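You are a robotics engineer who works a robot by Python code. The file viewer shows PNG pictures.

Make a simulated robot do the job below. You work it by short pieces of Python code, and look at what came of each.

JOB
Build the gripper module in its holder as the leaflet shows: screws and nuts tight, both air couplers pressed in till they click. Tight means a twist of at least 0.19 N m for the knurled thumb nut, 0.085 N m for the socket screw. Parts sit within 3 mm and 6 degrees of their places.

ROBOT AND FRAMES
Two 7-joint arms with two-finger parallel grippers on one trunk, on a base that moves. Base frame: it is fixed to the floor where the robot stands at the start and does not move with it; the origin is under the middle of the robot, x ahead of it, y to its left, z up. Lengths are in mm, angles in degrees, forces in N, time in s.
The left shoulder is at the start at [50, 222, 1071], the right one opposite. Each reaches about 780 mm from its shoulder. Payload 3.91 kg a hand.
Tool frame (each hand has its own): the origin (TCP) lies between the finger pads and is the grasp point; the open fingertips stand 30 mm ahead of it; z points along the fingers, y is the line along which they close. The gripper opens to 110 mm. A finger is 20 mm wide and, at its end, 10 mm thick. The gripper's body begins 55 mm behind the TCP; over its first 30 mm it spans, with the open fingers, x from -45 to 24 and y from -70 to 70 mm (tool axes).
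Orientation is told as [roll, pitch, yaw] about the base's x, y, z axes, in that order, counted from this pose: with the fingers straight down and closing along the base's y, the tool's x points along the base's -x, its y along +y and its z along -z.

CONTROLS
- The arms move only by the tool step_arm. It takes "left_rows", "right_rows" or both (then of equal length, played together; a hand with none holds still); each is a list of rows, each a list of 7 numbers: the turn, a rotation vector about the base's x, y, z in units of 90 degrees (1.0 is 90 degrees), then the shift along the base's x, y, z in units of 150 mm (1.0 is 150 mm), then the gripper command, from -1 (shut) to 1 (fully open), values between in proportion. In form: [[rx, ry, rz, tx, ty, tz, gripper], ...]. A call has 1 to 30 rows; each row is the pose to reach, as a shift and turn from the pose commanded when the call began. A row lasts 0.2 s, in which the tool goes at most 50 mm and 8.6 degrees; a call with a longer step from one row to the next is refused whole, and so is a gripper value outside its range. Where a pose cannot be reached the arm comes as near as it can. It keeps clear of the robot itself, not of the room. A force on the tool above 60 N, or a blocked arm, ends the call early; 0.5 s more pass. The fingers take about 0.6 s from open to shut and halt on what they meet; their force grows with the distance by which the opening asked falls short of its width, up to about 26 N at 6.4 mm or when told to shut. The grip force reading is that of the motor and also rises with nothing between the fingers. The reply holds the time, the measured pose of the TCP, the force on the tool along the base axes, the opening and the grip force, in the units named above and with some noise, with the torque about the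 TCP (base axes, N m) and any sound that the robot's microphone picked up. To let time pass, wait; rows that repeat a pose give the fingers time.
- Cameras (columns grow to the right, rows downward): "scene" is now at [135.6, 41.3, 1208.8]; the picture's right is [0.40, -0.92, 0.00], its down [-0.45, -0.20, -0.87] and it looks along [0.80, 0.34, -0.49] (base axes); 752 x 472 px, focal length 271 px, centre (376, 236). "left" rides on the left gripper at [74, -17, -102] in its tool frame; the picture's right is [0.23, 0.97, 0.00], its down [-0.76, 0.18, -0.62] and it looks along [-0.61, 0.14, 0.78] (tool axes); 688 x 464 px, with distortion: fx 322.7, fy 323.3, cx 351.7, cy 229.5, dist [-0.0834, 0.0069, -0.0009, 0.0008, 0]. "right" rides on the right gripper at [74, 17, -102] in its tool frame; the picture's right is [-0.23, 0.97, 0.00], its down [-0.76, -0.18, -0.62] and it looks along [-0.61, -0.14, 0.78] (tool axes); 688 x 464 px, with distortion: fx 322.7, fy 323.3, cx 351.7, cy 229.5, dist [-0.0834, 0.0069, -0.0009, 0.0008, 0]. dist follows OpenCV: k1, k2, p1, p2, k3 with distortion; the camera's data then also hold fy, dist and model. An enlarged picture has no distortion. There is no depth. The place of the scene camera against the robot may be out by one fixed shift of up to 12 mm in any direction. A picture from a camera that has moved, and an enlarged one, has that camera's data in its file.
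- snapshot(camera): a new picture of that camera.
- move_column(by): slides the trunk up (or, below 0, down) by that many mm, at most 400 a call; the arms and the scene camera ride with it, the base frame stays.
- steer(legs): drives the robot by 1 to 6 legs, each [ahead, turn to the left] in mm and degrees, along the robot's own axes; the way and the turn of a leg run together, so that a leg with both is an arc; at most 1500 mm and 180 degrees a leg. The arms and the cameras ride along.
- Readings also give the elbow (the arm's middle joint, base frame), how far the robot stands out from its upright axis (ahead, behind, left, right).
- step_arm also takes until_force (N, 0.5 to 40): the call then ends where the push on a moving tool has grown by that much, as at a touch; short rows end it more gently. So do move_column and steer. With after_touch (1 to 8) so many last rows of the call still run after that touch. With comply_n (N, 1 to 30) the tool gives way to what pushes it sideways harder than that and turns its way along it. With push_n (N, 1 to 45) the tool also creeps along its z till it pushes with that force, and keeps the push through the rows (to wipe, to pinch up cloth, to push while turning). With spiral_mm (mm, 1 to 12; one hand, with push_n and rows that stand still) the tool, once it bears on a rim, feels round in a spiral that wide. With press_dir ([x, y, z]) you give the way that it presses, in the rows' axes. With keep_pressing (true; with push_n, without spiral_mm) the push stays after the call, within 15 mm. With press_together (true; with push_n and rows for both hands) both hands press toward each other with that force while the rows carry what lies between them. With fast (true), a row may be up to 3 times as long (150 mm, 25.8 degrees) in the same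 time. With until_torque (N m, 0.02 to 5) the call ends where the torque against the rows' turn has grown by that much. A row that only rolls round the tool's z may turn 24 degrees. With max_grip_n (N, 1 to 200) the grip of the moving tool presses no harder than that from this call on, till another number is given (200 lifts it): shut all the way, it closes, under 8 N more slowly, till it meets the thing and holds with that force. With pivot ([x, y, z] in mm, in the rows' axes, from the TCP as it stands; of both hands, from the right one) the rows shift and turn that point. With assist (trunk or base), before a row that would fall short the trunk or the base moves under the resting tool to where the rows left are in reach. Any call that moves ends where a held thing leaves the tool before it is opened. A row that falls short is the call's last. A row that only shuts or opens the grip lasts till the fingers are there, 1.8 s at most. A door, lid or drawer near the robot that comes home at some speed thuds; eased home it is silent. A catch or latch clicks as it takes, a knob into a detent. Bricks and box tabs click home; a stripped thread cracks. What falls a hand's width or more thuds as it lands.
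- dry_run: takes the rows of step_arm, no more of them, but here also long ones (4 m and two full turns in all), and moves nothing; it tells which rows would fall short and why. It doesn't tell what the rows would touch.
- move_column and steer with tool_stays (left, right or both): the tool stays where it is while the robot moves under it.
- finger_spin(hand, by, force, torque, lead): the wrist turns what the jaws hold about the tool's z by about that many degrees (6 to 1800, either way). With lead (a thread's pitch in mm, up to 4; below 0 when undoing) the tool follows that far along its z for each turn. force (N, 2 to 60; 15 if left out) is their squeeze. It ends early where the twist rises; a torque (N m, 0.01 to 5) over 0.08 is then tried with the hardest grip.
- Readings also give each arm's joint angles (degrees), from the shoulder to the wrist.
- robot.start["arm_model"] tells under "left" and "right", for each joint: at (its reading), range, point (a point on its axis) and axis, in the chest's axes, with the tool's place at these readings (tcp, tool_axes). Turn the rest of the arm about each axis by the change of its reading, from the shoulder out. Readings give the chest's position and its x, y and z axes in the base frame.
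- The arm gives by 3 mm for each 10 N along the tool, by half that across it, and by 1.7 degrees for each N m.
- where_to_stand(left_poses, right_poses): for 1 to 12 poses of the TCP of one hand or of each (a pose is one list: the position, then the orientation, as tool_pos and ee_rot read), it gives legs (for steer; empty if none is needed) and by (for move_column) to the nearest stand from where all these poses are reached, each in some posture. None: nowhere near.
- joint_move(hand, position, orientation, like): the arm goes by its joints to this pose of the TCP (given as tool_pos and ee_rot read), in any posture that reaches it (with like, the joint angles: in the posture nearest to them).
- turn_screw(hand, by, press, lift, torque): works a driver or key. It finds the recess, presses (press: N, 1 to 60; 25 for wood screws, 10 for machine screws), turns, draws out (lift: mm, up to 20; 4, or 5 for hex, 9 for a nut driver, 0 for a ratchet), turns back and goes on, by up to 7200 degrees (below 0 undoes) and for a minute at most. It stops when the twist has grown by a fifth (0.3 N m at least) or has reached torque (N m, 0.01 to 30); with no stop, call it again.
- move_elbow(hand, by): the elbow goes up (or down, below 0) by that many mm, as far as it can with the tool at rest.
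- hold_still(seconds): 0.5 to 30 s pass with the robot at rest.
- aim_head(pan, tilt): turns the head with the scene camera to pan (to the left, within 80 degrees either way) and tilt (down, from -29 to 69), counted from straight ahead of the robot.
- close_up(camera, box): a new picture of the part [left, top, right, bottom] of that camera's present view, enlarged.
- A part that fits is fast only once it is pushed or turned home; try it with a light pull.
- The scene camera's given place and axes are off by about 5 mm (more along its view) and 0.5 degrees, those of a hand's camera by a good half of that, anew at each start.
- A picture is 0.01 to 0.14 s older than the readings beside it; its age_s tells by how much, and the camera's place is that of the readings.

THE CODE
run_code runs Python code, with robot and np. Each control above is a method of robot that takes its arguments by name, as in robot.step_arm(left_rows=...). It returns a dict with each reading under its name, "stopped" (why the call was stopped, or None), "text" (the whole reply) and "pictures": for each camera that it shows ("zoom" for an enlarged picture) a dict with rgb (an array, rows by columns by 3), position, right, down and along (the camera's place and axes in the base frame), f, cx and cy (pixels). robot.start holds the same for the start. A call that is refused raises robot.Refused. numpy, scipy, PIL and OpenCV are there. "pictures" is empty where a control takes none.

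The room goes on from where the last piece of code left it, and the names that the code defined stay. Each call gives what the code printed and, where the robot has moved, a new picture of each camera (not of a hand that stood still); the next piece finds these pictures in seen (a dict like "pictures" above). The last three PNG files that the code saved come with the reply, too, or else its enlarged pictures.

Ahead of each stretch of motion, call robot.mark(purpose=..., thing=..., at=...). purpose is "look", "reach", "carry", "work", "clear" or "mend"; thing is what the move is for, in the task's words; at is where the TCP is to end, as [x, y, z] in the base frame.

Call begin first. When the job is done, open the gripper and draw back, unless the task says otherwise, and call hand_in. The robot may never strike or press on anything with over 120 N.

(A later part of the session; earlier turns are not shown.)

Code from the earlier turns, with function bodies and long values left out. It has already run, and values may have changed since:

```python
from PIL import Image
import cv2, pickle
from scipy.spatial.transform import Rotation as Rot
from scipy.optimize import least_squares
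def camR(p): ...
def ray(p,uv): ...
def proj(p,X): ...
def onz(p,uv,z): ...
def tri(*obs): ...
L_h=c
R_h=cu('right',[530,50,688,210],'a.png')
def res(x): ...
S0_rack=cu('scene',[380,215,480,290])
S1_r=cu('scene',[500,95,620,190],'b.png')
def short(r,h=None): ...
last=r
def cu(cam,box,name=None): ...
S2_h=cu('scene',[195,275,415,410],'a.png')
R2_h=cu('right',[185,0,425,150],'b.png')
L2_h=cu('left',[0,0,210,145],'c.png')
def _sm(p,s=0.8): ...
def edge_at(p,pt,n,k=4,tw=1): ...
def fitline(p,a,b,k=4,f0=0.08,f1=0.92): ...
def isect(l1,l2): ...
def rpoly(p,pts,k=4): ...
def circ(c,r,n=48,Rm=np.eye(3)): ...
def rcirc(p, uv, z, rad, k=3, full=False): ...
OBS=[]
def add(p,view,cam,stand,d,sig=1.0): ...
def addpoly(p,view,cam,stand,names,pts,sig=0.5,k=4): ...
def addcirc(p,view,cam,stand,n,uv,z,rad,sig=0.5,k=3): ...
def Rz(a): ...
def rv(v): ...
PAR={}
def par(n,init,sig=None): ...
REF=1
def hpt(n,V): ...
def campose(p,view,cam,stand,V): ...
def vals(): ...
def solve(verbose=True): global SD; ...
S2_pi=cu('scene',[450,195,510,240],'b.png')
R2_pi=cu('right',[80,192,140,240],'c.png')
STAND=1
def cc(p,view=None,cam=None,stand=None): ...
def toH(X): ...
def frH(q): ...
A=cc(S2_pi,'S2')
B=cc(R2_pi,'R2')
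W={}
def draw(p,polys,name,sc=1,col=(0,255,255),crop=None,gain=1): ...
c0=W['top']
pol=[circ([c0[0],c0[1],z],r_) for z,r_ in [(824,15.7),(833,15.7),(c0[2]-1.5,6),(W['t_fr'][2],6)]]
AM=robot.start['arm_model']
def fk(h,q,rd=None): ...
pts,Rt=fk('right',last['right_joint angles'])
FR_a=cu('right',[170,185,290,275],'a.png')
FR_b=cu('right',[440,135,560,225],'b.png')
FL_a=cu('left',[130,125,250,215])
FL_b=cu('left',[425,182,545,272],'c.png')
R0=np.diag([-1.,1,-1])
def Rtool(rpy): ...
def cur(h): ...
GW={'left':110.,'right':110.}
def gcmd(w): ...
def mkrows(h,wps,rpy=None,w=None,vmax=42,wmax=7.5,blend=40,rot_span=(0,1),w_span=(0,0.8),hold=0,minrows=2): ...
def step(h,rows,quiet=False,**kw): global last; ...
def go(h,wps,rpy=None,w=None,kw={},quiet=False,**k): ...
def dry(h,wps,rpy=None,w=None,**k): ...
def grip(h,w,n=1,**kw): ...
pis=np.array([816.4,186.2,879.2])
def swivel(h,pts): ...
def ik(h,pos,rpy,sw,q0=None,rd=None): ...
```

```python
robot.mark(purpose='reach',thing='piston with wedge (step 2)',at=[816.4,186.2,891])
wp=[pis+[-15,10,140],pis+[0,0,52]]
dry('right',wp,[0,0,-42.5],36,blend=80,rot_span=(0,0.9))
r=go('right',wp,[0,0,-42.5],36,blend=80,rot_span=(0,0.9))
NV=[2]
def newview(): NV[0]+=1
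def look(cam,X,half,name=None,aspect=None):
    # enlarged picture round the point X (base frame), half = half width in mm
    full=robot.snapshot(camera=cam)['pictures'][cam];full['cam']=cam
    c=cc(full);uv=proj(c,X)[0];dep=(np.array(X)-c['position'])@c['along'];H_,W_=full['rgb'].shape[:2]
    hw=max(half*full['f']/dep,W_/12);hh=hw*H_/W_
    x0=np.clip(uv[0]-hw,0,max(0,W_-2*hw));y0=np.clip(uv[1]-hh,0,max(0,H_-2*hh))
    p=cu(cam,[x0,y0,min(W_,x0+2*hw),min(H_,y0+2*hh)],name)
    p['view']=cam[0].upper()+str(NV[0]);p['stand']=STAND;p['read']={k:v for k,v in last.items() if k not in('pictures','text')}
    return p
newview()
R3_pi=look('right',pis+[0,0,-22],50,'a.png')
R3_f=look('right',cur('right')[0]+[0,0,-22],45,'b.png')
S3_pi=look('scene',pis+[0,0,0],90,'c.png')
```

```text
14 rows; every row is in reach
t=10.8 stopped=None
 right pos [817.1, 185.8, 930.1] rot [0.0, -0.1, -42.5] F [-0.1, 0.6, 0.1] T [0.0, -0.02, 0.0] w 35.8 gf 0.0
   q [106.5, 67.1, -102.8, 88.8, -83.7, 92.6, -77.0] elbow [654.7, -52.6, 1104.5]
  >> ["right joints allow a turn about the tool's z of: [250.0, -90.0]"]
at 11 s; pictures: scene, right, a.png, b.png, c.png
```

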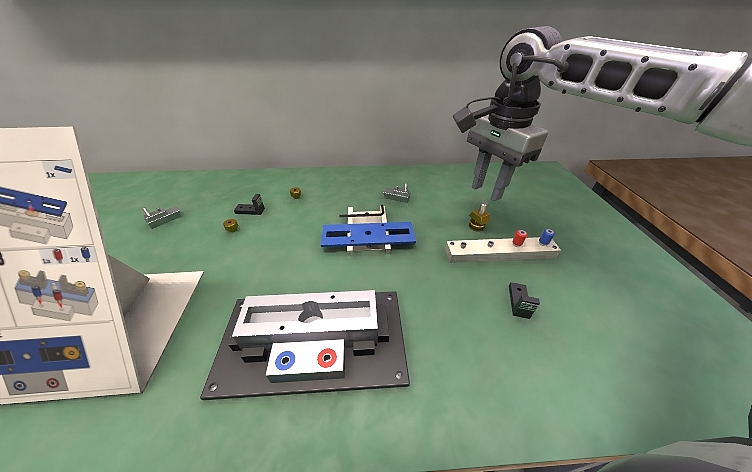

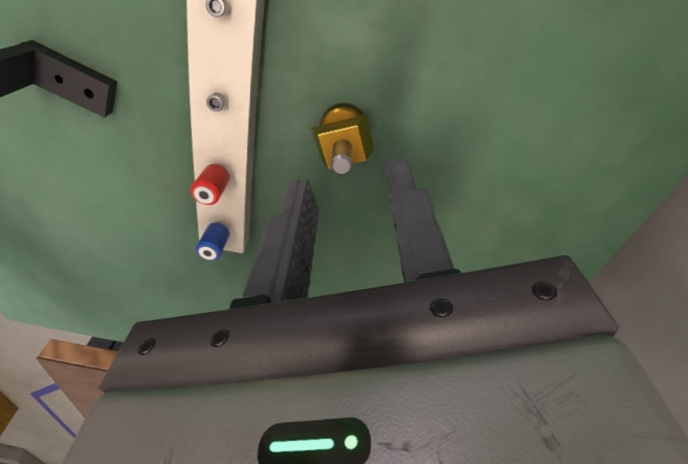

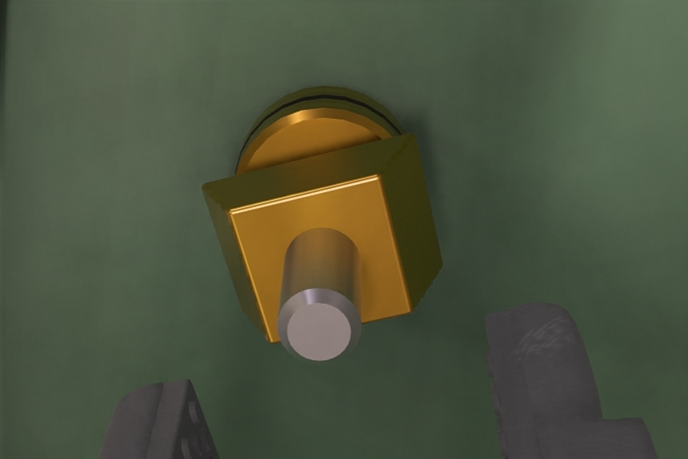

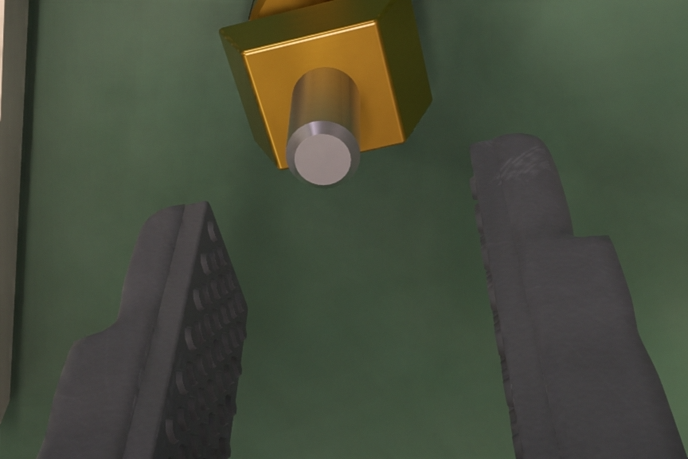

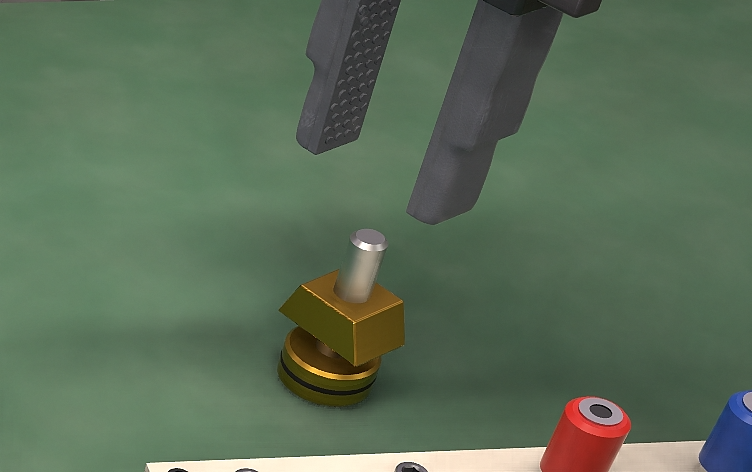

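```python
def camintool(p,rd,h):
    Rt=Rtool(rd[h+'_ee_rot'])@R0
    return (p['position']-np.array(rd[h+'_tool_pos']))@Rt,np.degrees(Rot.from_matrix(Rt.T@camR(p)).as_rotvec())
print(camintool(R_h,robot.start,'right'))
rd2={'right_tool_pos':[458.8,444.8,1133.3],'right_ee_rot':[0,0,39.3],'left_tool_pos':[239.0,612.9,1158.4],'left_ee_rot':[0,0,39.3]}
print(camintool(R2_h,rd2,'right'));print(camintool(R3_pi,last,'right'));print(camintool(R3_f,last,'right'))
print(camintool(L_h,robot.start,'left'));print(camintool(L2_h,rd2,'left'))
print(R3_pi['position'],R3_f['position'],seen['right']['position'],S3_pi['position'],S2_h['position'],last['chest position'],last['robot x, y, heading'])
print(fk('right',last['right_joint angles'])[0][-1])
s=robot.snapshot(camera='right');print(s.keys(),s['text'])
R3_r1=look('right',(PAR['X_cred'][0]+PAR['X_cblue'][0])/2,55,'a.png')
R3_r2=cu('right',[130,0,305,118],'b.png')
R3_j=cu('right',[0,25,150,126],'c.png')
```

```text
(array([  72.4,   15.9, -102.5]), array([-27.37, -34.44,  98.7 ]))
(array([  73.88,   16.15, -102.6 ]), array([-27.39, -34.49,  98.79]))
(array([  71.89,   17.37, -101.73]), array([-27.26, -34.5 ,  98.73]))
(array([  71.89,   17.37, -101.73]), array([-27.26, -34.5 ,  98.73]))
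(array([  74.79,  -16.63, -103.13]), array([-32.44, -25.83,  73.62]))
(array([  72.45,  -16.68, -101.1 ]), array([-32.44, -25.78,  73.74]))
[ 775.7  247.3 1031.7] [ 775.7  247.3 1031.7] [ 775.7  247.3 1031.7] [ 331.5  264.3 1187.3] [ 331.4  264.3 1187.2] [209.0, 210.4, 1072.0] [206.6, 212.9, 39.0]
[816.61 185.63 930.75]
dict_keys(['stopped', 'text', 'taken', 'pictures']) taken
at 11 s; pictures: a.png, b.png, c.png
```

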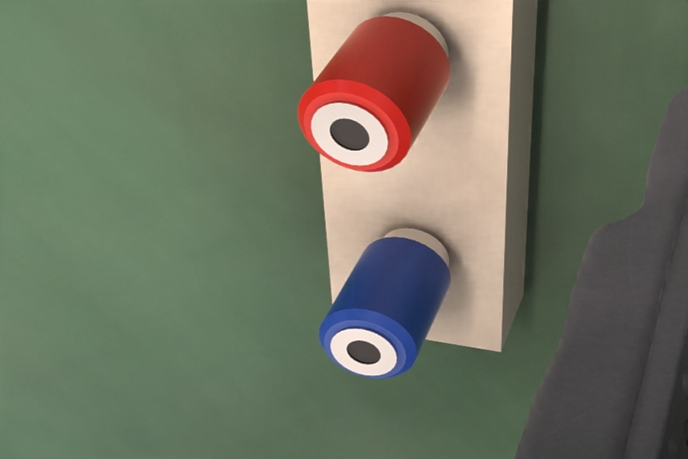

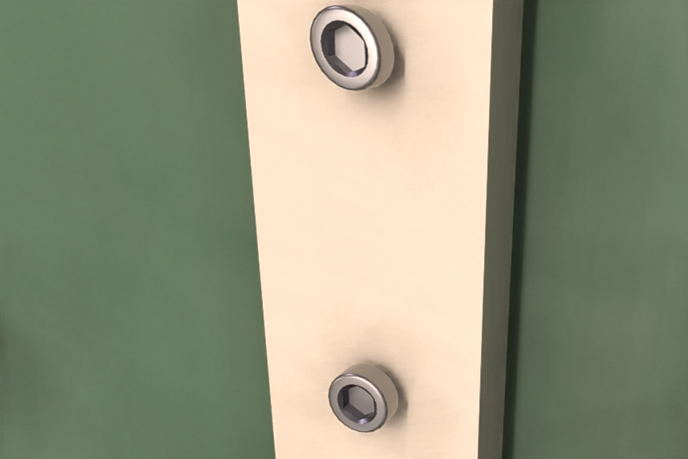

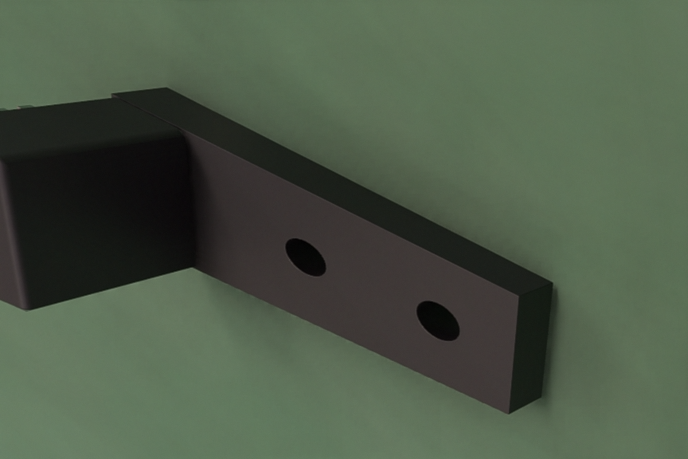

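```python
VIEWS={'R0':(R_h,'right',0,robot.start),'L0':(L_h,'left',0,robot.start),'R2':(R2_h,'right',1,dict(rd2,right_gripper_width=109.9)),'L2':(L2_h,'left',1,dict(rd2,left_gripper_width=110.2)),'R3':(R3_pi,'right',1,R3_pi['read'])}
RN={'right':rv([-27.34,-34.48,98.74]),'left':rv([-32.44,-25.8,73.68])}
par('ct_right',[73,16.7,-102,0,0,0],[3,3,3,.4,.4,.4]);par('ct_left',[73.5,-16.7,-102,0,0,0],[3,3,3,.4,.4,.4])
par('fin',[9.5,0.5,30],[1.5,1,0.4])
for k in PAR:
    if k.startswith('v_'): PAR[k][2]=np.array([.8,.8,.8,.06,.06,.06])
def toolpose(view,V=None):
    V=V or vals();p,cam,stand,rd=VIEWS[view];o,Rc=campose(p,view,cam,stand,V);ct=V['ct_'+cam]
    Rt=Rc@(RN[cam]@rv(ct[3:])).T;return o-Rt@ct[:3],Rt
def reg(p):
    if p['cam']!='scene' and p['view'] not in VIEWS: VIEWS[p['view']]=(p,p['cam'],p['stand'],p['read'])
def obs(p,d,sig=1.0): reg(p);add(p,p['view'],p['cam'],p['stand'],d,sig)
from scipy.optimize._numdiff import approx_derivative,group_columns
from scipy.sparse import csc_matrix
def solve(verbose=True):
    V=vals()
    for p,view,cam,stand,n,uv,sig in OBS:
        par('v_'+view,np.zeros(6),[.8,.8,.8,.06,.06,.06])
        if stand!=REF: par('st%d'%stand,np.zeros(3),[3,3,.3])
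        if not isinstance(n,tuple) and hpt(n,V) is None and 'X_'+n not in PAR:
            oo=[(o[0],o[5]) for o in OBS if o[4]==n]
            par('X_'+n,tri(*oo)[0] if len(oo)>1 else onz(oo[0][0],oo[0][1],845),300)
    for view in VIEWS: par('v_'+view,np.zeros(6),[.8,.8,.8,.06,.06,.06])
    keys=list(PAR);idx={};i=0
    for k in keys: idx[k]=slice(i,i+len(PAR[k][0]));i+=len(PAR[k][0])
    x0=np.concatenate([PAR[k][0] for k in keys]);pk=[k for k in keys if PAR[k][2] is not None]
    RD={v:(np.array(VIEWS[v][3][VIEWS[v][1]+'_tool_pos']),Rtool(VIEWS[v][3][VIEWS[v][1]+'_ee_rot'])@R0) for v in VIEWS}
    def f(x):
        V={k:x[idx[k]] for k in keys};cp={};pt={};out=[];TP={v:toolpose(v,V) for v in VIEWS}
        for p,view,cam,stand,n,uv,sig in OBS:
            if id(p) not in cp: cp[id(p)]=campose(p,view,cam,stand,V)
            if n not in pt:
                if isinstance(n,tuple):
                    t,Rt=TP[n[0]];w=VIEWS[n[0]][3][VIEWS[n[0]][1]+'_gripper_width'];F=V['fin']
                    pt[n]=t+Rt@np.array([n[1]*F[0],n[2]*(w/2+F[1]),F[2]])
                else:
                    X=hpt(n,V);pt[n]=V['X_'+n] if X is None else X
            o,Rc=cp[id(p)];q=(pt[n]-o)@Rc
            out.append([(p['f']*q[0]/q[2]+p['cx']-0.5-uv[0])/sig,(p['f']*q[1]/q[2]+p['cy']-0.5-uv[1])/sig])
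        ex=[np.r_[(TP[v][0]-RD[v][0])/0.6,np.degrees(Rot.from_matrix(TP[v][1]@RD[v][1].T).as_rotvec())/0.07] for v in VIEWS]
        return np.concatenate([np.ravel(out)]+ex+[(V[k]-PAR[k][1])/PAR[k][2] for k in pk])
    m=len(f(x0));Sp=np.zeros((m,len(x0)),bool)
    vk=lambda v:['v_'+v,'m_'+VIEWS[v][1],'ct_'+VIEWS[v][1],'st%d'%VIEWS[v][2]]
    for j,(p,view,cam,stand,n,uv,sig) in enumerate(OBS):
        for k in ['m_'+cam,'v_'+view,'st%d'%stand,'sh']+(vk(n[0])+['fin'] if isinstance(n,tuple) else ['X_'+n] if 'X_'+n in idx else ['H','dim']):
            if k in idx: Sp[2*j:2*j+2,idx[k]]=True
    j=2*len(OBS)
    for v in VIEWS:
        for k in vk(v):
            if k in idx: Sp[j:j+6,idx[k]]=True
        j+=6
    for k in pk:
        for i in range(idx[k].start,idx[k].stop): Sp[j,i]=True;j+=1
    Ss=csc_matrix(Sp);gr=group_columns(Ss)
    o=least_squares(f,x0,jac=lambda x:approx_derivative(f,x,method='2-point',abs_step=1e-4,sparsity=(Ss,gr)).toarray(),loss='soft_l1',f_scale=2,x_scale='jac',max_nfev=25)
    C=np.linalg.pinv(o.jac.T@o.jac);sd=np.sqrt(np.diag(C))
    global SD;SD={k:sd[idx[k]] for k in keys}
    for k in keys: PAR[k][0]=o.x[idx[k]].copy()
    rr=o.fun[:2*len(OBS)].reshape(-1,2);print('rms',rr.std())
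    for j,ob in enumerate(OBS):
        if np.abs(rr[j]).max()>3: print('  out',ob[1],ob[4],rr[j]*ob[6])
    for k in keys:
        if verbose is True or any(k.startswith(s) for s in verbose): print(k,PAR[k][0],'+-',SD[k])
    for v in list(VIEWS)[-6:]: print(v,'true-reading',toolpose(v)[0]-RD[v][0])
# pixel-centre convention: use cx-0.5 everywhere
_ray,_proj=ray,proj
def ray(p,uv): return _ray(p,np.array(uv,float)+0.5)
def proj(p,X): return _proj(p,X)-0.5
for p in (R3_r2,R3_j): p.update(view='R3',stand=1,read=R3_pi['read'])
for p in (FR_a,FR_b,R2_pi): p.update(view='R2',stand=1)
for p in (FL_a,FL_b): p.update(view='L2',stand=1)
for p in (S2_pi,S3_pi): p.update(view='S2',stand=1)
OBS[:]=[o for o in OBS if o[4] not in('slL_stud',) and not(o[4]=='rodtop' and o[1] in('S2','R2'))]
obs(S2_pi,{'rodtop':(419,87),'w_tfr':(391,236),'w_tfl':(299,173),'w_tbr':(478,199),'w_bfl':(258,216),'w_bfr':(393,316)},1.5)
obs(R2_pi,{'rodtop':(190,360),'w_tfr':(273,201),'w_tfl':(391,305),'w_tbr':(170,241),'w_bfl':(470,281),'w_bfr':(298,122)},1.5)
obs(R3_pi,{'rodtop':(319,331.5),'w_tfr':(229,211),'w_tfl':(380,176),'w_tbr':(271,343),'w_bfl':(414,132),'w_bfr':(201,185)},1.5)
obs(R3_r1,{'cred':(349.5,134),'cblue':(364,351.5),'r_br':(501,351)},1.0)
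add(S1_r,'S1','scene',0,{'r_br':(634,264)},1.5);add(S0_rack,'S0','scene',0,{'r_br':(613,172)},1.5)
obs(R3_r2,{'scr1':(344.5,47),'scr2':(357.5,402.5)},1.2)
obs(FR_a,{('R2',1,-1):(389,49),('R2',-1,-1):(469,200)},2)
obs(FR_b,{('R2',1,1):(164,61),('R2',-1,1):(168,255)},2)
obs(FL_b,{('L2',1,1):(238,39),('L2',-1,1):(154,202)},2)
obs(R3_f,{('R3',1,-1):(208,201),('R3',-1,-1):(248,305),('R3',1,1):(470,144)},2)
solve(['H','dim','m_','ct_','fin','sh','st','v_','X_rod','X_w','X_scr'])
def fingers(view,V=None):
    t,Rt=toolpose(view);w=VIEWS[view][3][VIEWS[view][1]+'_gripper_width'];F=PAR['fin'][0]
    return [t+np.array([[F[0],s*(w/2+F[1]),F[2]],[-F[0],s*(w/2+F[1]),F[2]],[-F[0],s*(w/2+F[1]),0],[F[0],s*(w/2+F[1]),0]])@Rt.T for s in(1,-1)]
draw(cc(S3_pi),fingers('R3'),'a.png',sc=2,crop=(250,0,620,260),gain=1.5)
draw(cc(R3_f),fingers('R3'),'b.png',gain=1.5)
draw(cc(FL_a),fingers('L2'),'c.png',gain=1.5)
```

```text
rms 0.48265942102826803
  out R2 ('R2', -1, 1) [-1.01 -8.41]
H [499.26 399.16 873.88  20.65] +- [0.51 0.36 0.91 0.06]
dim [ 58.41 176.41  21.04  30.03  24.67 160.21 -51.9   25.06 -22.16 -67.99  44.92] +- [0.12 0.23 0.08 0.07 0.12 0.22 0.1  0.06 0.11 0.12 0.07]
m_left [ 1.98 -1.48  2.9   0.15  0.2  -0.29] +- [0.86 0.87 1.04 0.09 0.09 0.07]
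m_right [ 1.51 -3.67 -7.68 -0.11 -0.26  0.22] +- [0.66 0.7  0.9  0.08 0.07 0.06]
m_scene [ 5.04 -0.4   1.35  0.12  0.34 -0.01] +- [1.52 2.31 2.21 0.08 0.08 0.06]
sh [ 0.92 -2.26 -3.47] +- [1.36 1.47 3.02]
v_S0 [ 0.01 -0.13 -0.14 -0.02  0.01  0.01] +- [0.71 0.65 0.61 0.05 0.04 0.05]
st0 [ 0.36  0.42 -0.02] +- [0.87 0.83 0.05]
v_L0 [ 0.41 -0.1  -0.8  -0.    0.03  0.  ] +- [0.72 0.69 0.72 0.05 0.05 0.05]
v_S2 [-0.03 -0.11 -0.03  0.    0.01 -0.02] +- [0.76 0.77 0.58 0.05 0.05 0.05]
v_R2 [ 0.34  0.7  -0.26 -0.01  0.01  0.01] +- [0.59 0.64 0.56 0.05 0.05 0.05]
v_R0 [-0.5   0.1  -0.36 -0.03  0.   -0.01] +- [0.73 0.68 0.58 0.05 0.05 0.05]
v_L2 [-0.57 -0.08  0.54  0.02 -0.02  0.01] +- [0.72 0.68 0.7  0.05 0.05 0.05]
X_rodtop [813.07 183.99 880.1 ] +- [0.7  0.55 1.  ]
X_scr1 [719.93 209.93 848.76] +- [0.6  0.46 0.94]
X_scr2 [737.65 163.09 848.67] +- [0.61 0.51 0.95]
v_S1 [ 0.1   0.17  0.13  0.02 -0.01  0.01] +- [0.75 0.73 0.68 0.06 0.05 0.05]
ct_right [  79.91   19.81 -105.78   -0.1    -0.26    0.21] +- [0.44 0.22 0.68 0.08 0.07 0.06]
ct_left [ 73.18 -14.03 -99.13   0.15   0.19  -0.28] +- [0.47 0.49 0.8  0.1  0.09 0.07]
fin [ 9.83  1.03 29.96] +- [0.11 0.21 0.39]
X_w_tfr [796.68 183.19 857.68] +- [0.68 0.54 1.01]
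X_w_tfl [812.67 200.2  857.11] +- [0.71 0.54 1.05]
X_w_tbr [813.69 167.54 857.32] +- [0.72 0.58 1.04]
X_w_bfl [816.26 204.83 843.23] +- [0.72 0.54 1.07]
X_w_bfr [792.73 178.64 842.89] +- [0.68 0.54 1.03]
v_R3 [-0.52  0.26  0.69  0.01 -0.03 -0.01] +- [0.65 0.61 0.58 0.05 0.05 0.05]
R0 true-reading [ 0.2  -0.18  0.08]
L0 true-reading [-0.65 -0.22 -0.01]
R2 true-reading [-0.21 -0.28  0.31]
L2 true-reading [ 0.5   0.07 -0.67]
R3 true-reading [0.58 0.18 0.35]
at 11 s; pictures: a.png, b.png, c.png
```

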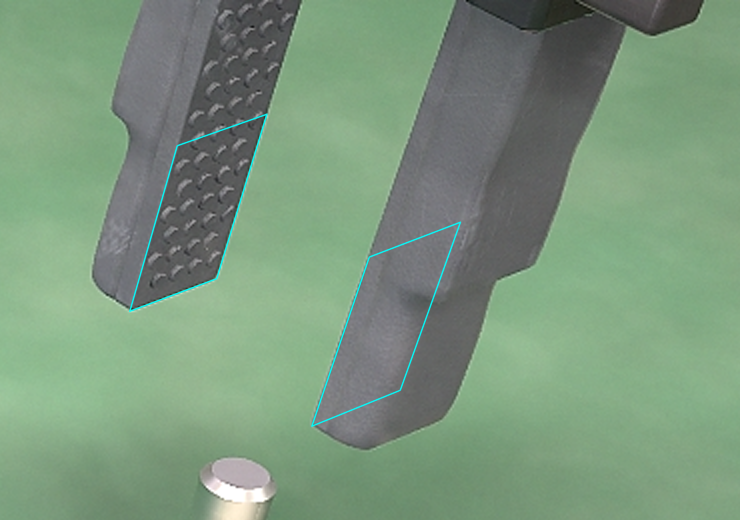

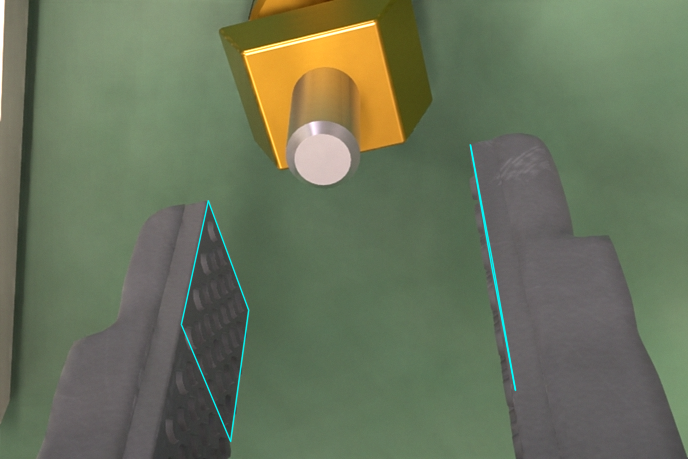

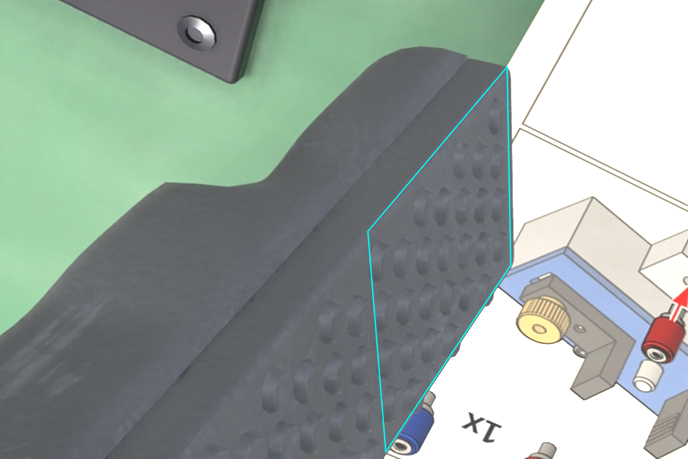

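```python
OBS[:]=[o for o in OBS if o[4]!=('R2',-1,1)]
obs(S3_pi,{('R3',-1,1):(250+217/2,278/2),('R3',1,1):(250+131/2,311/2),('R3',1,-1):(250+310/2,426/2)},1.0)
obs(FL_a,{('L2',1,-1):(510,68),('L2',-1,-1):(512,262)},3)
solve(['H','ct_','X_rod'])
BIAS={'left':np.zeros(3),'right':np.zeros(3)}
def setbias(view):
    h=VIEWS[view][1];BIAS[h]=toolpose(view)[0]-np.array(VIEWS[view][3][h+'_tool_pos']);print('bias',h,BIAS[h])
def tgo(h,wps,*a,**k): return go(h,[np.array(x,float)-BIAS[h] for x in wps],*a,**k)
setbias('R3')
pis=PAR['X_rodtop'][0].copy()
A=cc(R3_pi);l=fitline(A,(229,211),(380,176));d=onz(A,l[0]+l[1]*50,857.3)-onz(A,l[0]-l[1]*50,857.3);print(np.degrees(np.arctan2(d[1],d[0])))
l=fitline(A,(201,185),(414,132),f0=0.25,f1=0.8);d=onz(A,l[0]+l[1]*50,843)-onz(A,l[0]-l[1]*50,843);print(np.degrees(np.arctan2(d[1],d[0])))
g=np.array([pis[0],pis[1],891.5])
robot.mark(purpose='reach',thing='piston with wedge (step 2)',at=g.tolist())
r=tgo('right',[g+[0,0,18],g],vmax=16,blend=10)
r=grip('right',0)
newview()
R4_pi=look('right',pis+[0,0,-28],45,'a.png')
S4_pi=look('scene',pis+[0,0,-20],90,'b.png')
```

```text
rms 0.4304045215596406
H [499.37 399.15 873.94  20.63] +- [0.45 0.35 0.68 0.06]
X_rodtop [813.08 183.92 880.12] +- [0.6  0.48 0.7 ]
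ct_right [  79.7    19.8  -105.8    -0.09   -0.26    0.25] +- [0.3  0.22 0.55 0.08 0.07 0.06]
ct_left [ 73.17 -14.15 -99.18   0.14   0.19  -0.28] +- [0.32 0.29 0.56 0.09 0.09 0.06]
R0 true-reading [ 0.13 -0.16  0.05]
L0 true-reading [-0.58 -0.14 -0.02]
R2 true-reading [-0.14 -0.37  0.38]
L2 true-reading [ 0.53  0.11 -0.65]
R3 true-reading [0.48 0.14 0.32]
bias right [0.48 0.14 0.32]
44.37500146598454
47.870033982919054
t=12.0 stopped=None
 right pos [810.4, 184.2, 892.3] rot [0.0, -0.2, -42.5] F [-0.1, -0.9, -0.6] T [0.02, -0.01, 0.03] w 35.8 gf 0.1
   q [104.4, 68.1, -106.8, 91.3, -84.8, 86.5, -76.0] elbow [655.7, -59.8, 1097.3]
  >> ["right joints allow a turn about the tool's z of: [250.0, -90.0]"]
t=13.0 stopped=None
 right pos [810.4, 184.3, 892.4] rot [0.1, -0.2, -42.5] F [-0.3, 1.0, 0.0] T [0.03, -0.03, 0.01] w 11.3 gf 25.4
   q [104.4, 68.1, -106.7, 91.3, -84.8, 86.5, -76.0] elbow [655.7, -59.8, 1097.3]
  >> ["right joints allow a turn about the tool's z of: [250.0, -90.0]"]
at 13 s; pictures: scene, right, a.png, b.png
```

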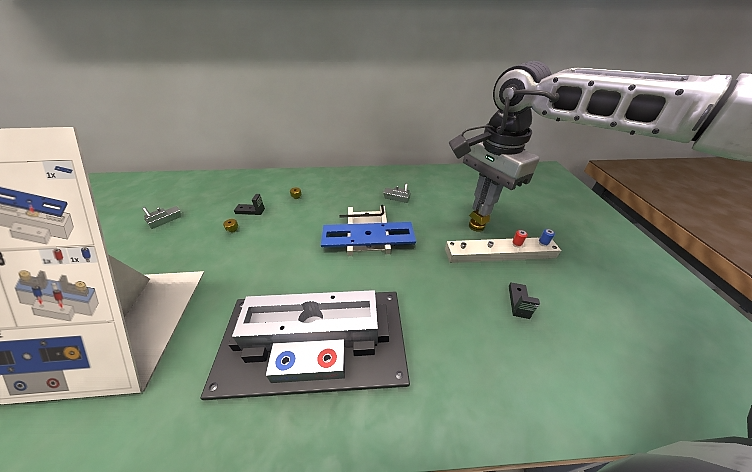

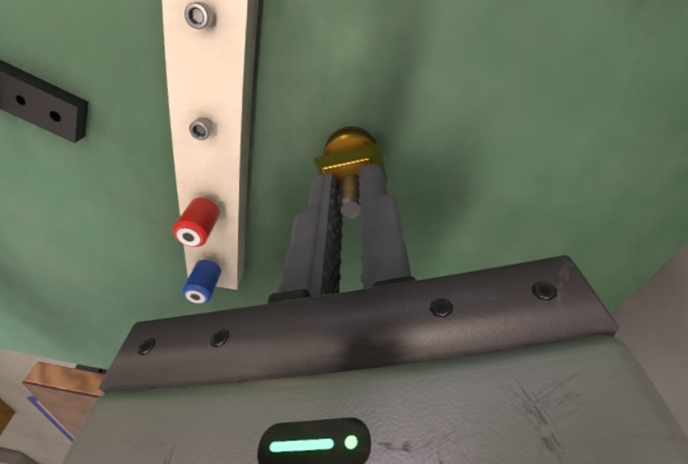

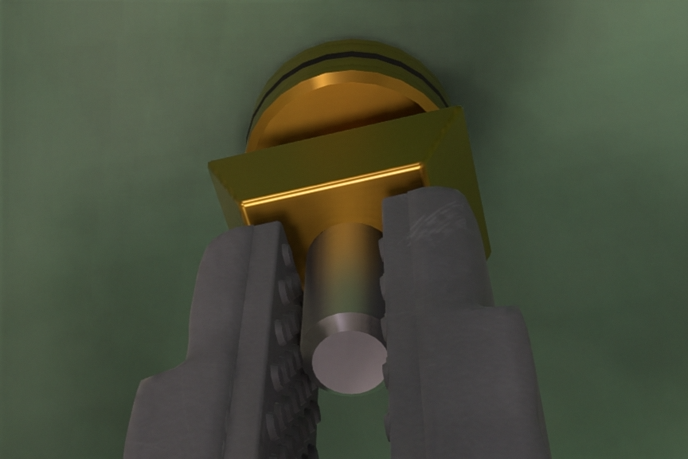

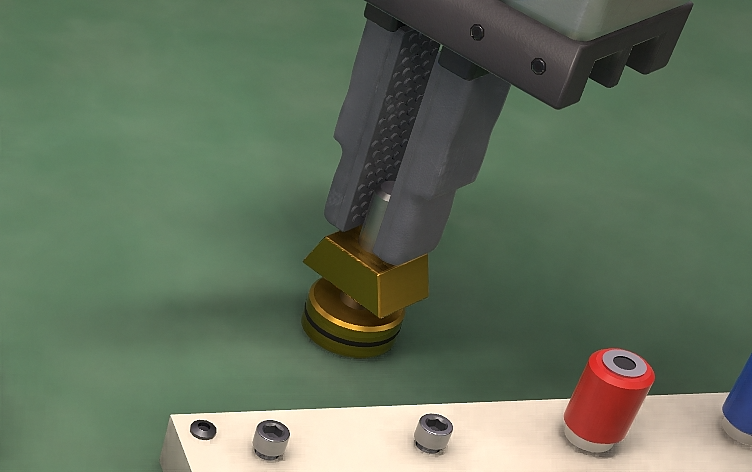

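```python
import time
RAD={'blue':12,'red':12,'h1':3,'h2':3,'cred':2.95,'cblue':2.95,'nut1':3,'nut2':3,'q_h1':3.3,'q_h2':3.3,'q_c':6.5}
def PT(n):
    X=hpt(n,vals());return PAR['X_'+n][0] if X is None else X
def autoobs(cam,names,k=10,view=None):
    ims=[]
    for n in names:
        X=PT(n);p=look(cam,X,max(22,RAD[n]*2.6))
        if view: p['view']=view
        c=cc(p);uv=proj(c,X)[0]
        q,rr,C=rcirc(c,uv,X[2],RAD[n],k,full=True);q,rr,C=rcirc(c,q,X[2],RAD[n],3,full=True)
        ok=abs(rr-RAD[n])<0.25
        print(n,'d',(C-X)[:2],'r %.2f'%rr,'ok' if ok else 'REJECTED')
        if ok: obs(p,{n:q},0.8)
        p.pop('_sm0.8',None)
def intool(view,X):
    t,Rt=toolpose(view);return (np.array(X)-t)@Rt
def frtool(view,q):
    t,Rt=toolpose(view);return t+np.array(q,float)@Rt.T
autoobs('right',['cred','cblue'])
reg(R4_pi)
obs(R4_pi,{('R4',1,-1):(282,221),('R4',1,1):(383,197)},2)
t0=time.time();solve(['H','ct_r','v_R4']);print(time.time()-t0)
A=cc(R4_pi)
print('tool',toolpose('R4')[0],'fk',fk('right',last['right_joint angles'])[0][-1])
X=onz(A,(350,362),880.1);print('rodtop',X,intool('R4',X))
a=onz(A,(207,162),843);b=onz(A,(463,105),843);print(intool('R4',a),intool('R4',b))
S4_pi['view']='S2'
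draw(cc(S4_pi),fingers('R4')+[circ([X[0],X[1],z],15.9) for z in (822,831.5)],'b.png')
draw(A,fingers('R4')+[circ([X[0],X[1],z],r_) for z,r_ in ((822,15.9),(831.5,15.9),(880.1,4.5),(857.2,6))],'a.png')
```

```text
cred d [ 0.92 -0.7 ] r 3.13 ok
cblue d [ 0.92 -1.23] r 3.13 ok
rms 0.43457900289051055
H [499.19 398.97 874.05  20.62] +- [0.42 0.34 0.65 0.06]
ct_right [  79.54   19.76 -105.68   -0.06   -0.27    0.26] +- [0.28 0.2  0.53 0.07 0.06 0.06]
v_R4 [-0.84  0.02 -0.37  0.01 -0.    0.01] +- [0.55 0.54 0.52 0.05 0.05 0.05]
R0 true-reading [ 0.08 -0.09  0.02]
L0 true-reading [-0.56 -0.13  0.01]
R2 true-reading [-0.26 -0.57  0.37]
L2 true-reading [ 0.57 -0.07 -0.69]
R3 true-reading [-0.08  0.12  0.41]
R4 true-reading [ 1.45  0.02 -0.04]
1.4678058624267578
tool [811.85 184.32 892.36] fk [811.12 185.14 893.38]
rodtop [812.51 183.55 880.1 ] [-0.97 -0.14 12.26]
[ 10.64 -17.54  49.29] [10.56 17.89 49.35]
at 13 s; pictures: b.png, a.png
```

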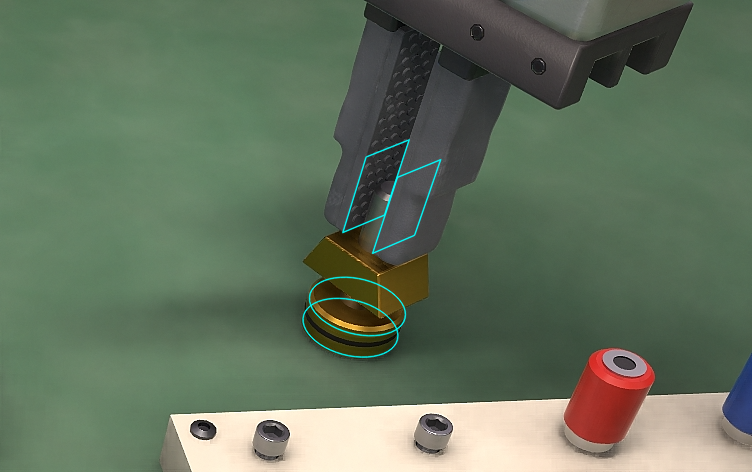

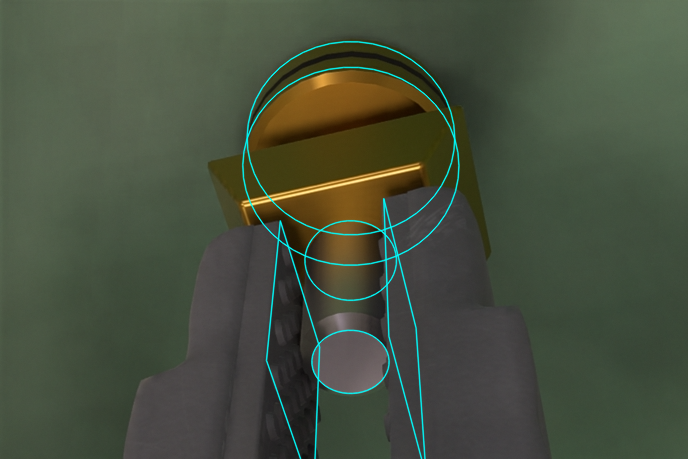

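```python
RAD['cred']=RAD['cblue']=3.13
setbias('R4');HY=PAR['H'][0][3]
robot.mark(purpose='carry',thing='piston with wedge into the bore of the housing',at=frH([-1,0,34]).tolist())
p0=toolpose('R4')[0]
wp=[p0+[0,0,100],frH([-1,0.1,125]),frH([-1,0.1,81])]
r=tgo('right',wp,[0,0,HY],blend=50,rot_span=(0.1,0.9),vmax=38)
newview()
autoobs('right',['blue','red','h1'])
R5_h=look('right',frH([0,0,0]),60,'a.png');reg(R5_h)
R5_w=look('right',frH([0,0,0]),125,'c.png')
S5_h=look('scene',frH([0,0,15]),70,'b.png')
```

```text
bias right [ 1.45  0.02 -0.04]
t=14.2 stopped=stopped in row 4 (right hand): the held thing left the tool; the commanded pose is now the measured one
 right pos [785.8, 204.3, 987.1] rot [0.1, 0.1, -32.3] F [0.3, 0.0, 0.3] T [-0.02, -0.01, 0.0] w 0.1 gf 20.8
   q [112.5, 65.4, -99.6, 93.1, -80.0, 100.2, -80.7] elbow [656.0, -49.5, 1120.1]
  >> ["right joints allow a turn about the tool's z of: [250.0, -90.0]", 'stopped in row 4 (right hand): the held thing left the tool; the commanded pose is now the measured one']
blue d [ 0. -0.] r 12.00 ok
red d [ 0. -0.] r 12.00 ok
h1 d [ 0. -0.] r 3.00 ok
at 14 s; pictures: scene, right, a.png, c.png, b.png
```

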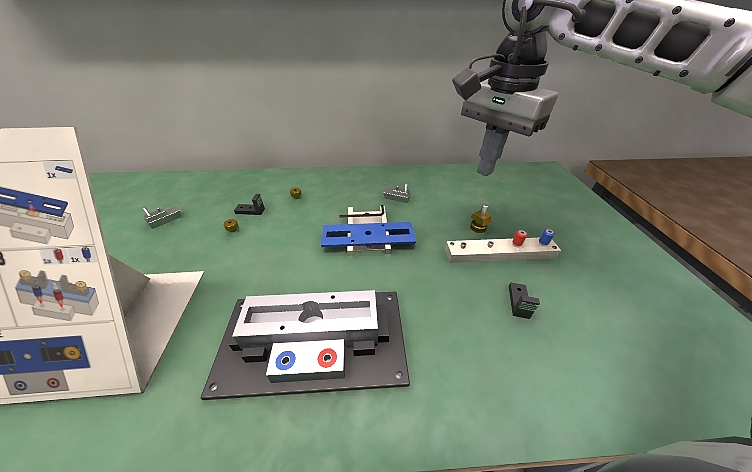

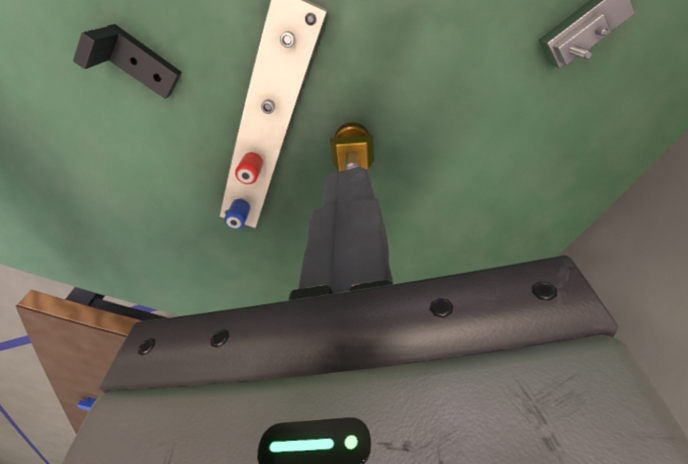

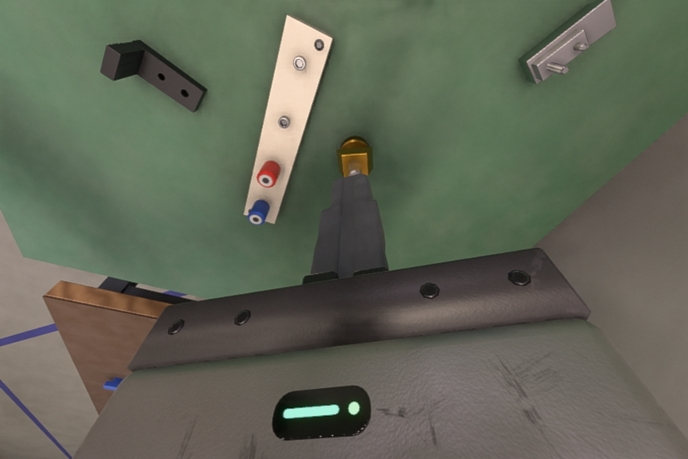

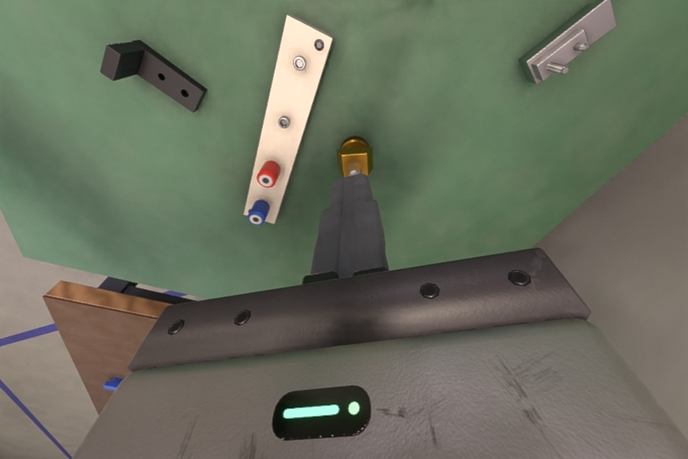

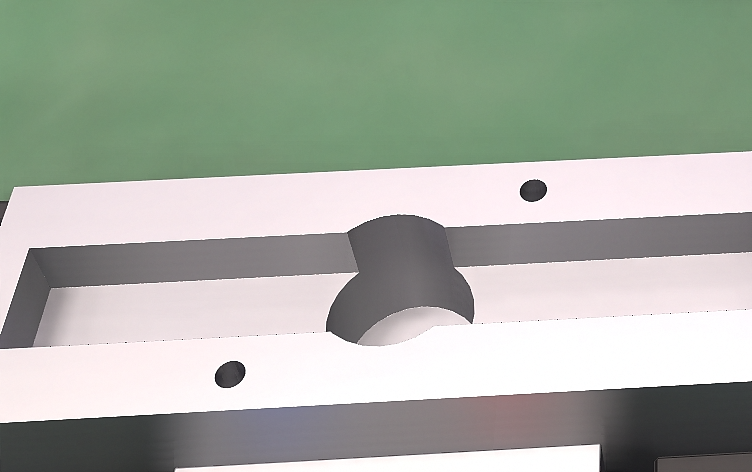

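```python
print(last['text'])
OBS[:]=[o for o in OBS if o[1]!='R5']
def autoobs(cam,names,k=10,view=None):
    full=robot.snapshot(camera=cam)['pictures'][cam];full['cam']=cam;cf=cc(full)
    for n in names:
        X=PT(n);q=(X-cf['position'])@camR(cf)
        if q[2]<20 or abs(q[0]/q[2])>1.15 or abs(q[1]/q[2])>0.76: print(n,'not in view');continue
        p=look(cam,X,max(22,RAD[n]*2.6))
        if view: p['view']=view
        c=cc(p);uv=proj(c,X)[0]
        q,rr,C=rcirc(c,uv,X[2],RAD[n],k,full=True);q,rr,C=rcirc(c,q,X[2],RAD[n],3,full=True)
        ok=1e-6<abs(rr-RAD[n])<0.25
        print(n,'d',(C-X)[:2],'r %.2f'%rr,'ok' if ok else 'REJECTED')
        if ok: obs(p,{n:q},0.8)
autoobs('right',['cred','cblue'])
R5_pi=look('right',pis+[0,0,-25],40,'a.png')
S5_pi=look('scene',pis+[0,0,-25],60,'b.png');S5_pi['view']='S2'
R5_sl=look('right',PT('slR_pin')+[0,0,-12],70,'c.png')
R5_j=cu('right',[60,10,200,104]);R5_j.update(view='R5',stand=1,read=R5_pi['read'])
R5_s=cu('right',[205,0,385,121]);R5_s.update(view='R5',stand=1,read=R5_pi['read'])
print(GW,np.array(mkrows('right',wp,[0,0,HY],blend=50,rot_span=(0.1,0.9),vmax=38))[:5])
```

```text
t: 14.2
left_tool_pos: [239.6, 612.8, 1157.1]
left_ee_rot: [0.0, 0.0, 39.3]
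left_force: [-0.2, 0.7, -0.4]
left_ft_torque: [0.0, -0.01, 0.0]
left_gripper_width: 110.2
left_grasp_force: 0.2
left_joint angles: [3.5, 126.8, 34.3, 111.0, -40.2, 104.7, -141.5]
left_elbow: [-34.7, 599.3, 1260.5]
right_tool_pos: [785.8, 204.3, 987.1]
right_ee_rot: [0.1, 0.1, -32.3]
right_force: [0.3, 0.0, 0.3]
right_ft_torque: [-0.02, -0.01, 0.0]
right_gripper_width: 0.1
right_grasp_force: 20.8
right_joint angles: [112.5, 65.4, -99.6, 93.1, -80.0, 100.2, -80.7]
right_elbow: [656.0, -49.5, 1120.1]
right joints allow a turn about the tool's z of: [250.0, -90.0]
trunk travel left (down, up): [-313.0, 169.0]
robot x, y, heading: [206.5, 213.0, 39.0]
stands out: [502.0, 293.0, 529.0, 547.0]
chest position: [208.7, 210.7, 1072.3]
chest axes: [[0.7742, 0.6329, 0.0], [-0.6329, 0.7742, -0.0004], [-0.0003, 0.0003, 1.0]]
head pan, tilt: [-21.9, 42.0]
stopped in row 4 (right hand): the held thing left the tool; the commanded pose is now the measured one
cred d [0.16 0.21] r 3.13 REJECTED
cblue d [1.16 1.79] r 3.10 ok
{'left': 110.0, 'right': 0.0} [[-0.   -0.    0.    0.08 -0.06  0.02 -1.  ]
 [-0.   -0.    0.01 -0.03  0.01  0.04 -1.  ]
 [-0.   -0.    0.07 -0.23  0.14  0.04 -1.  ]
 [-0.   -0.    0.13 -0.43  0.28  0.05 -1.  ]
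 [-0.   -0.    0.2  -0.63  0.42  0.05 -1.  ]]
at 14 s; pictures: a.png, b.png, c.png
```

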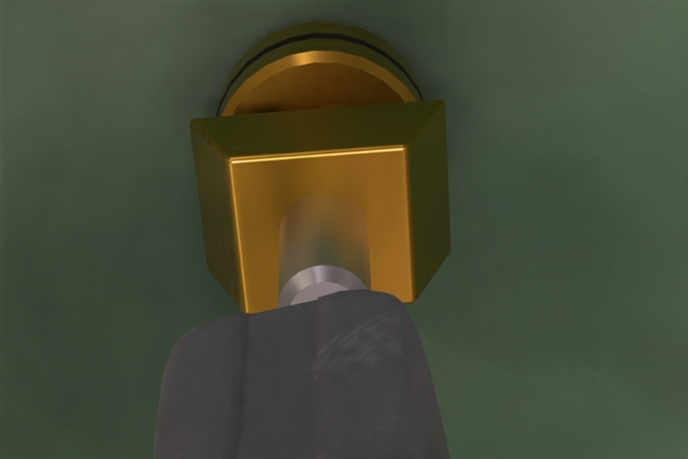

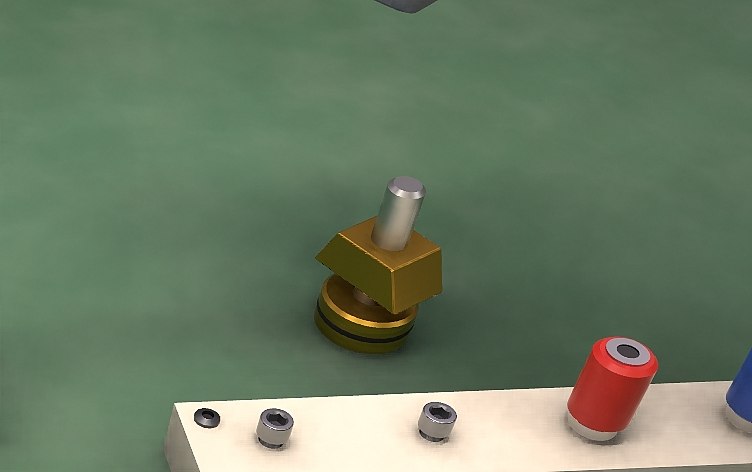

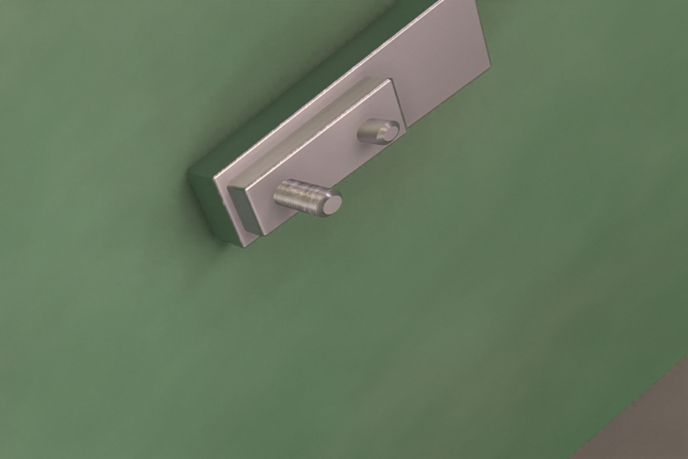

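```python
R5_c=look('right',(PT('cred')+PT('cblue'))/2,55,'a.png')
Image.fromarray(R5_s['rgb']).save('b.png')
Image.fromarray(np.clip(R5_j['rgb']*1.6,0,255).astype(np.uint8)).save('c.png')
A=cc(S5_pi);B=cc(R5_pi)
X=onz(A,(406,185),880.1);print('rodtop',X,intool('R4',X))
for n,s,r_ in [('tfr',(391,269),(229,159)),('tfl',(339,233),(405,146)),('bfl',(315,258),(444,99)),('bfr',(393,315),(189,120))]:
    X,e=tri((A,s),(B,r_));print(n,X,e,X-PT('w_'+n))
```

```text
rodtop [808.71 181.4  880.1 ] [ 0.38 -4.29 12.25]
tfr [793.83 180.62 856.98] [0.68, 0.68] [-2.33 -2.47 -0.85]
tfl [809.41 197.69 856.53] [1.01, 1.01] [-2.73 -2.38 -0.71]
bfl [813.19 202.28 842.14] [0.97, 0.97] [-2.55 -2.41 -1.22]
bfr [790.08 175.84 841.75] [0.49, 0.49] [-2.13 -2.71 -1.29]
at 14 s; pictures: a.png, b.png, c.png
```

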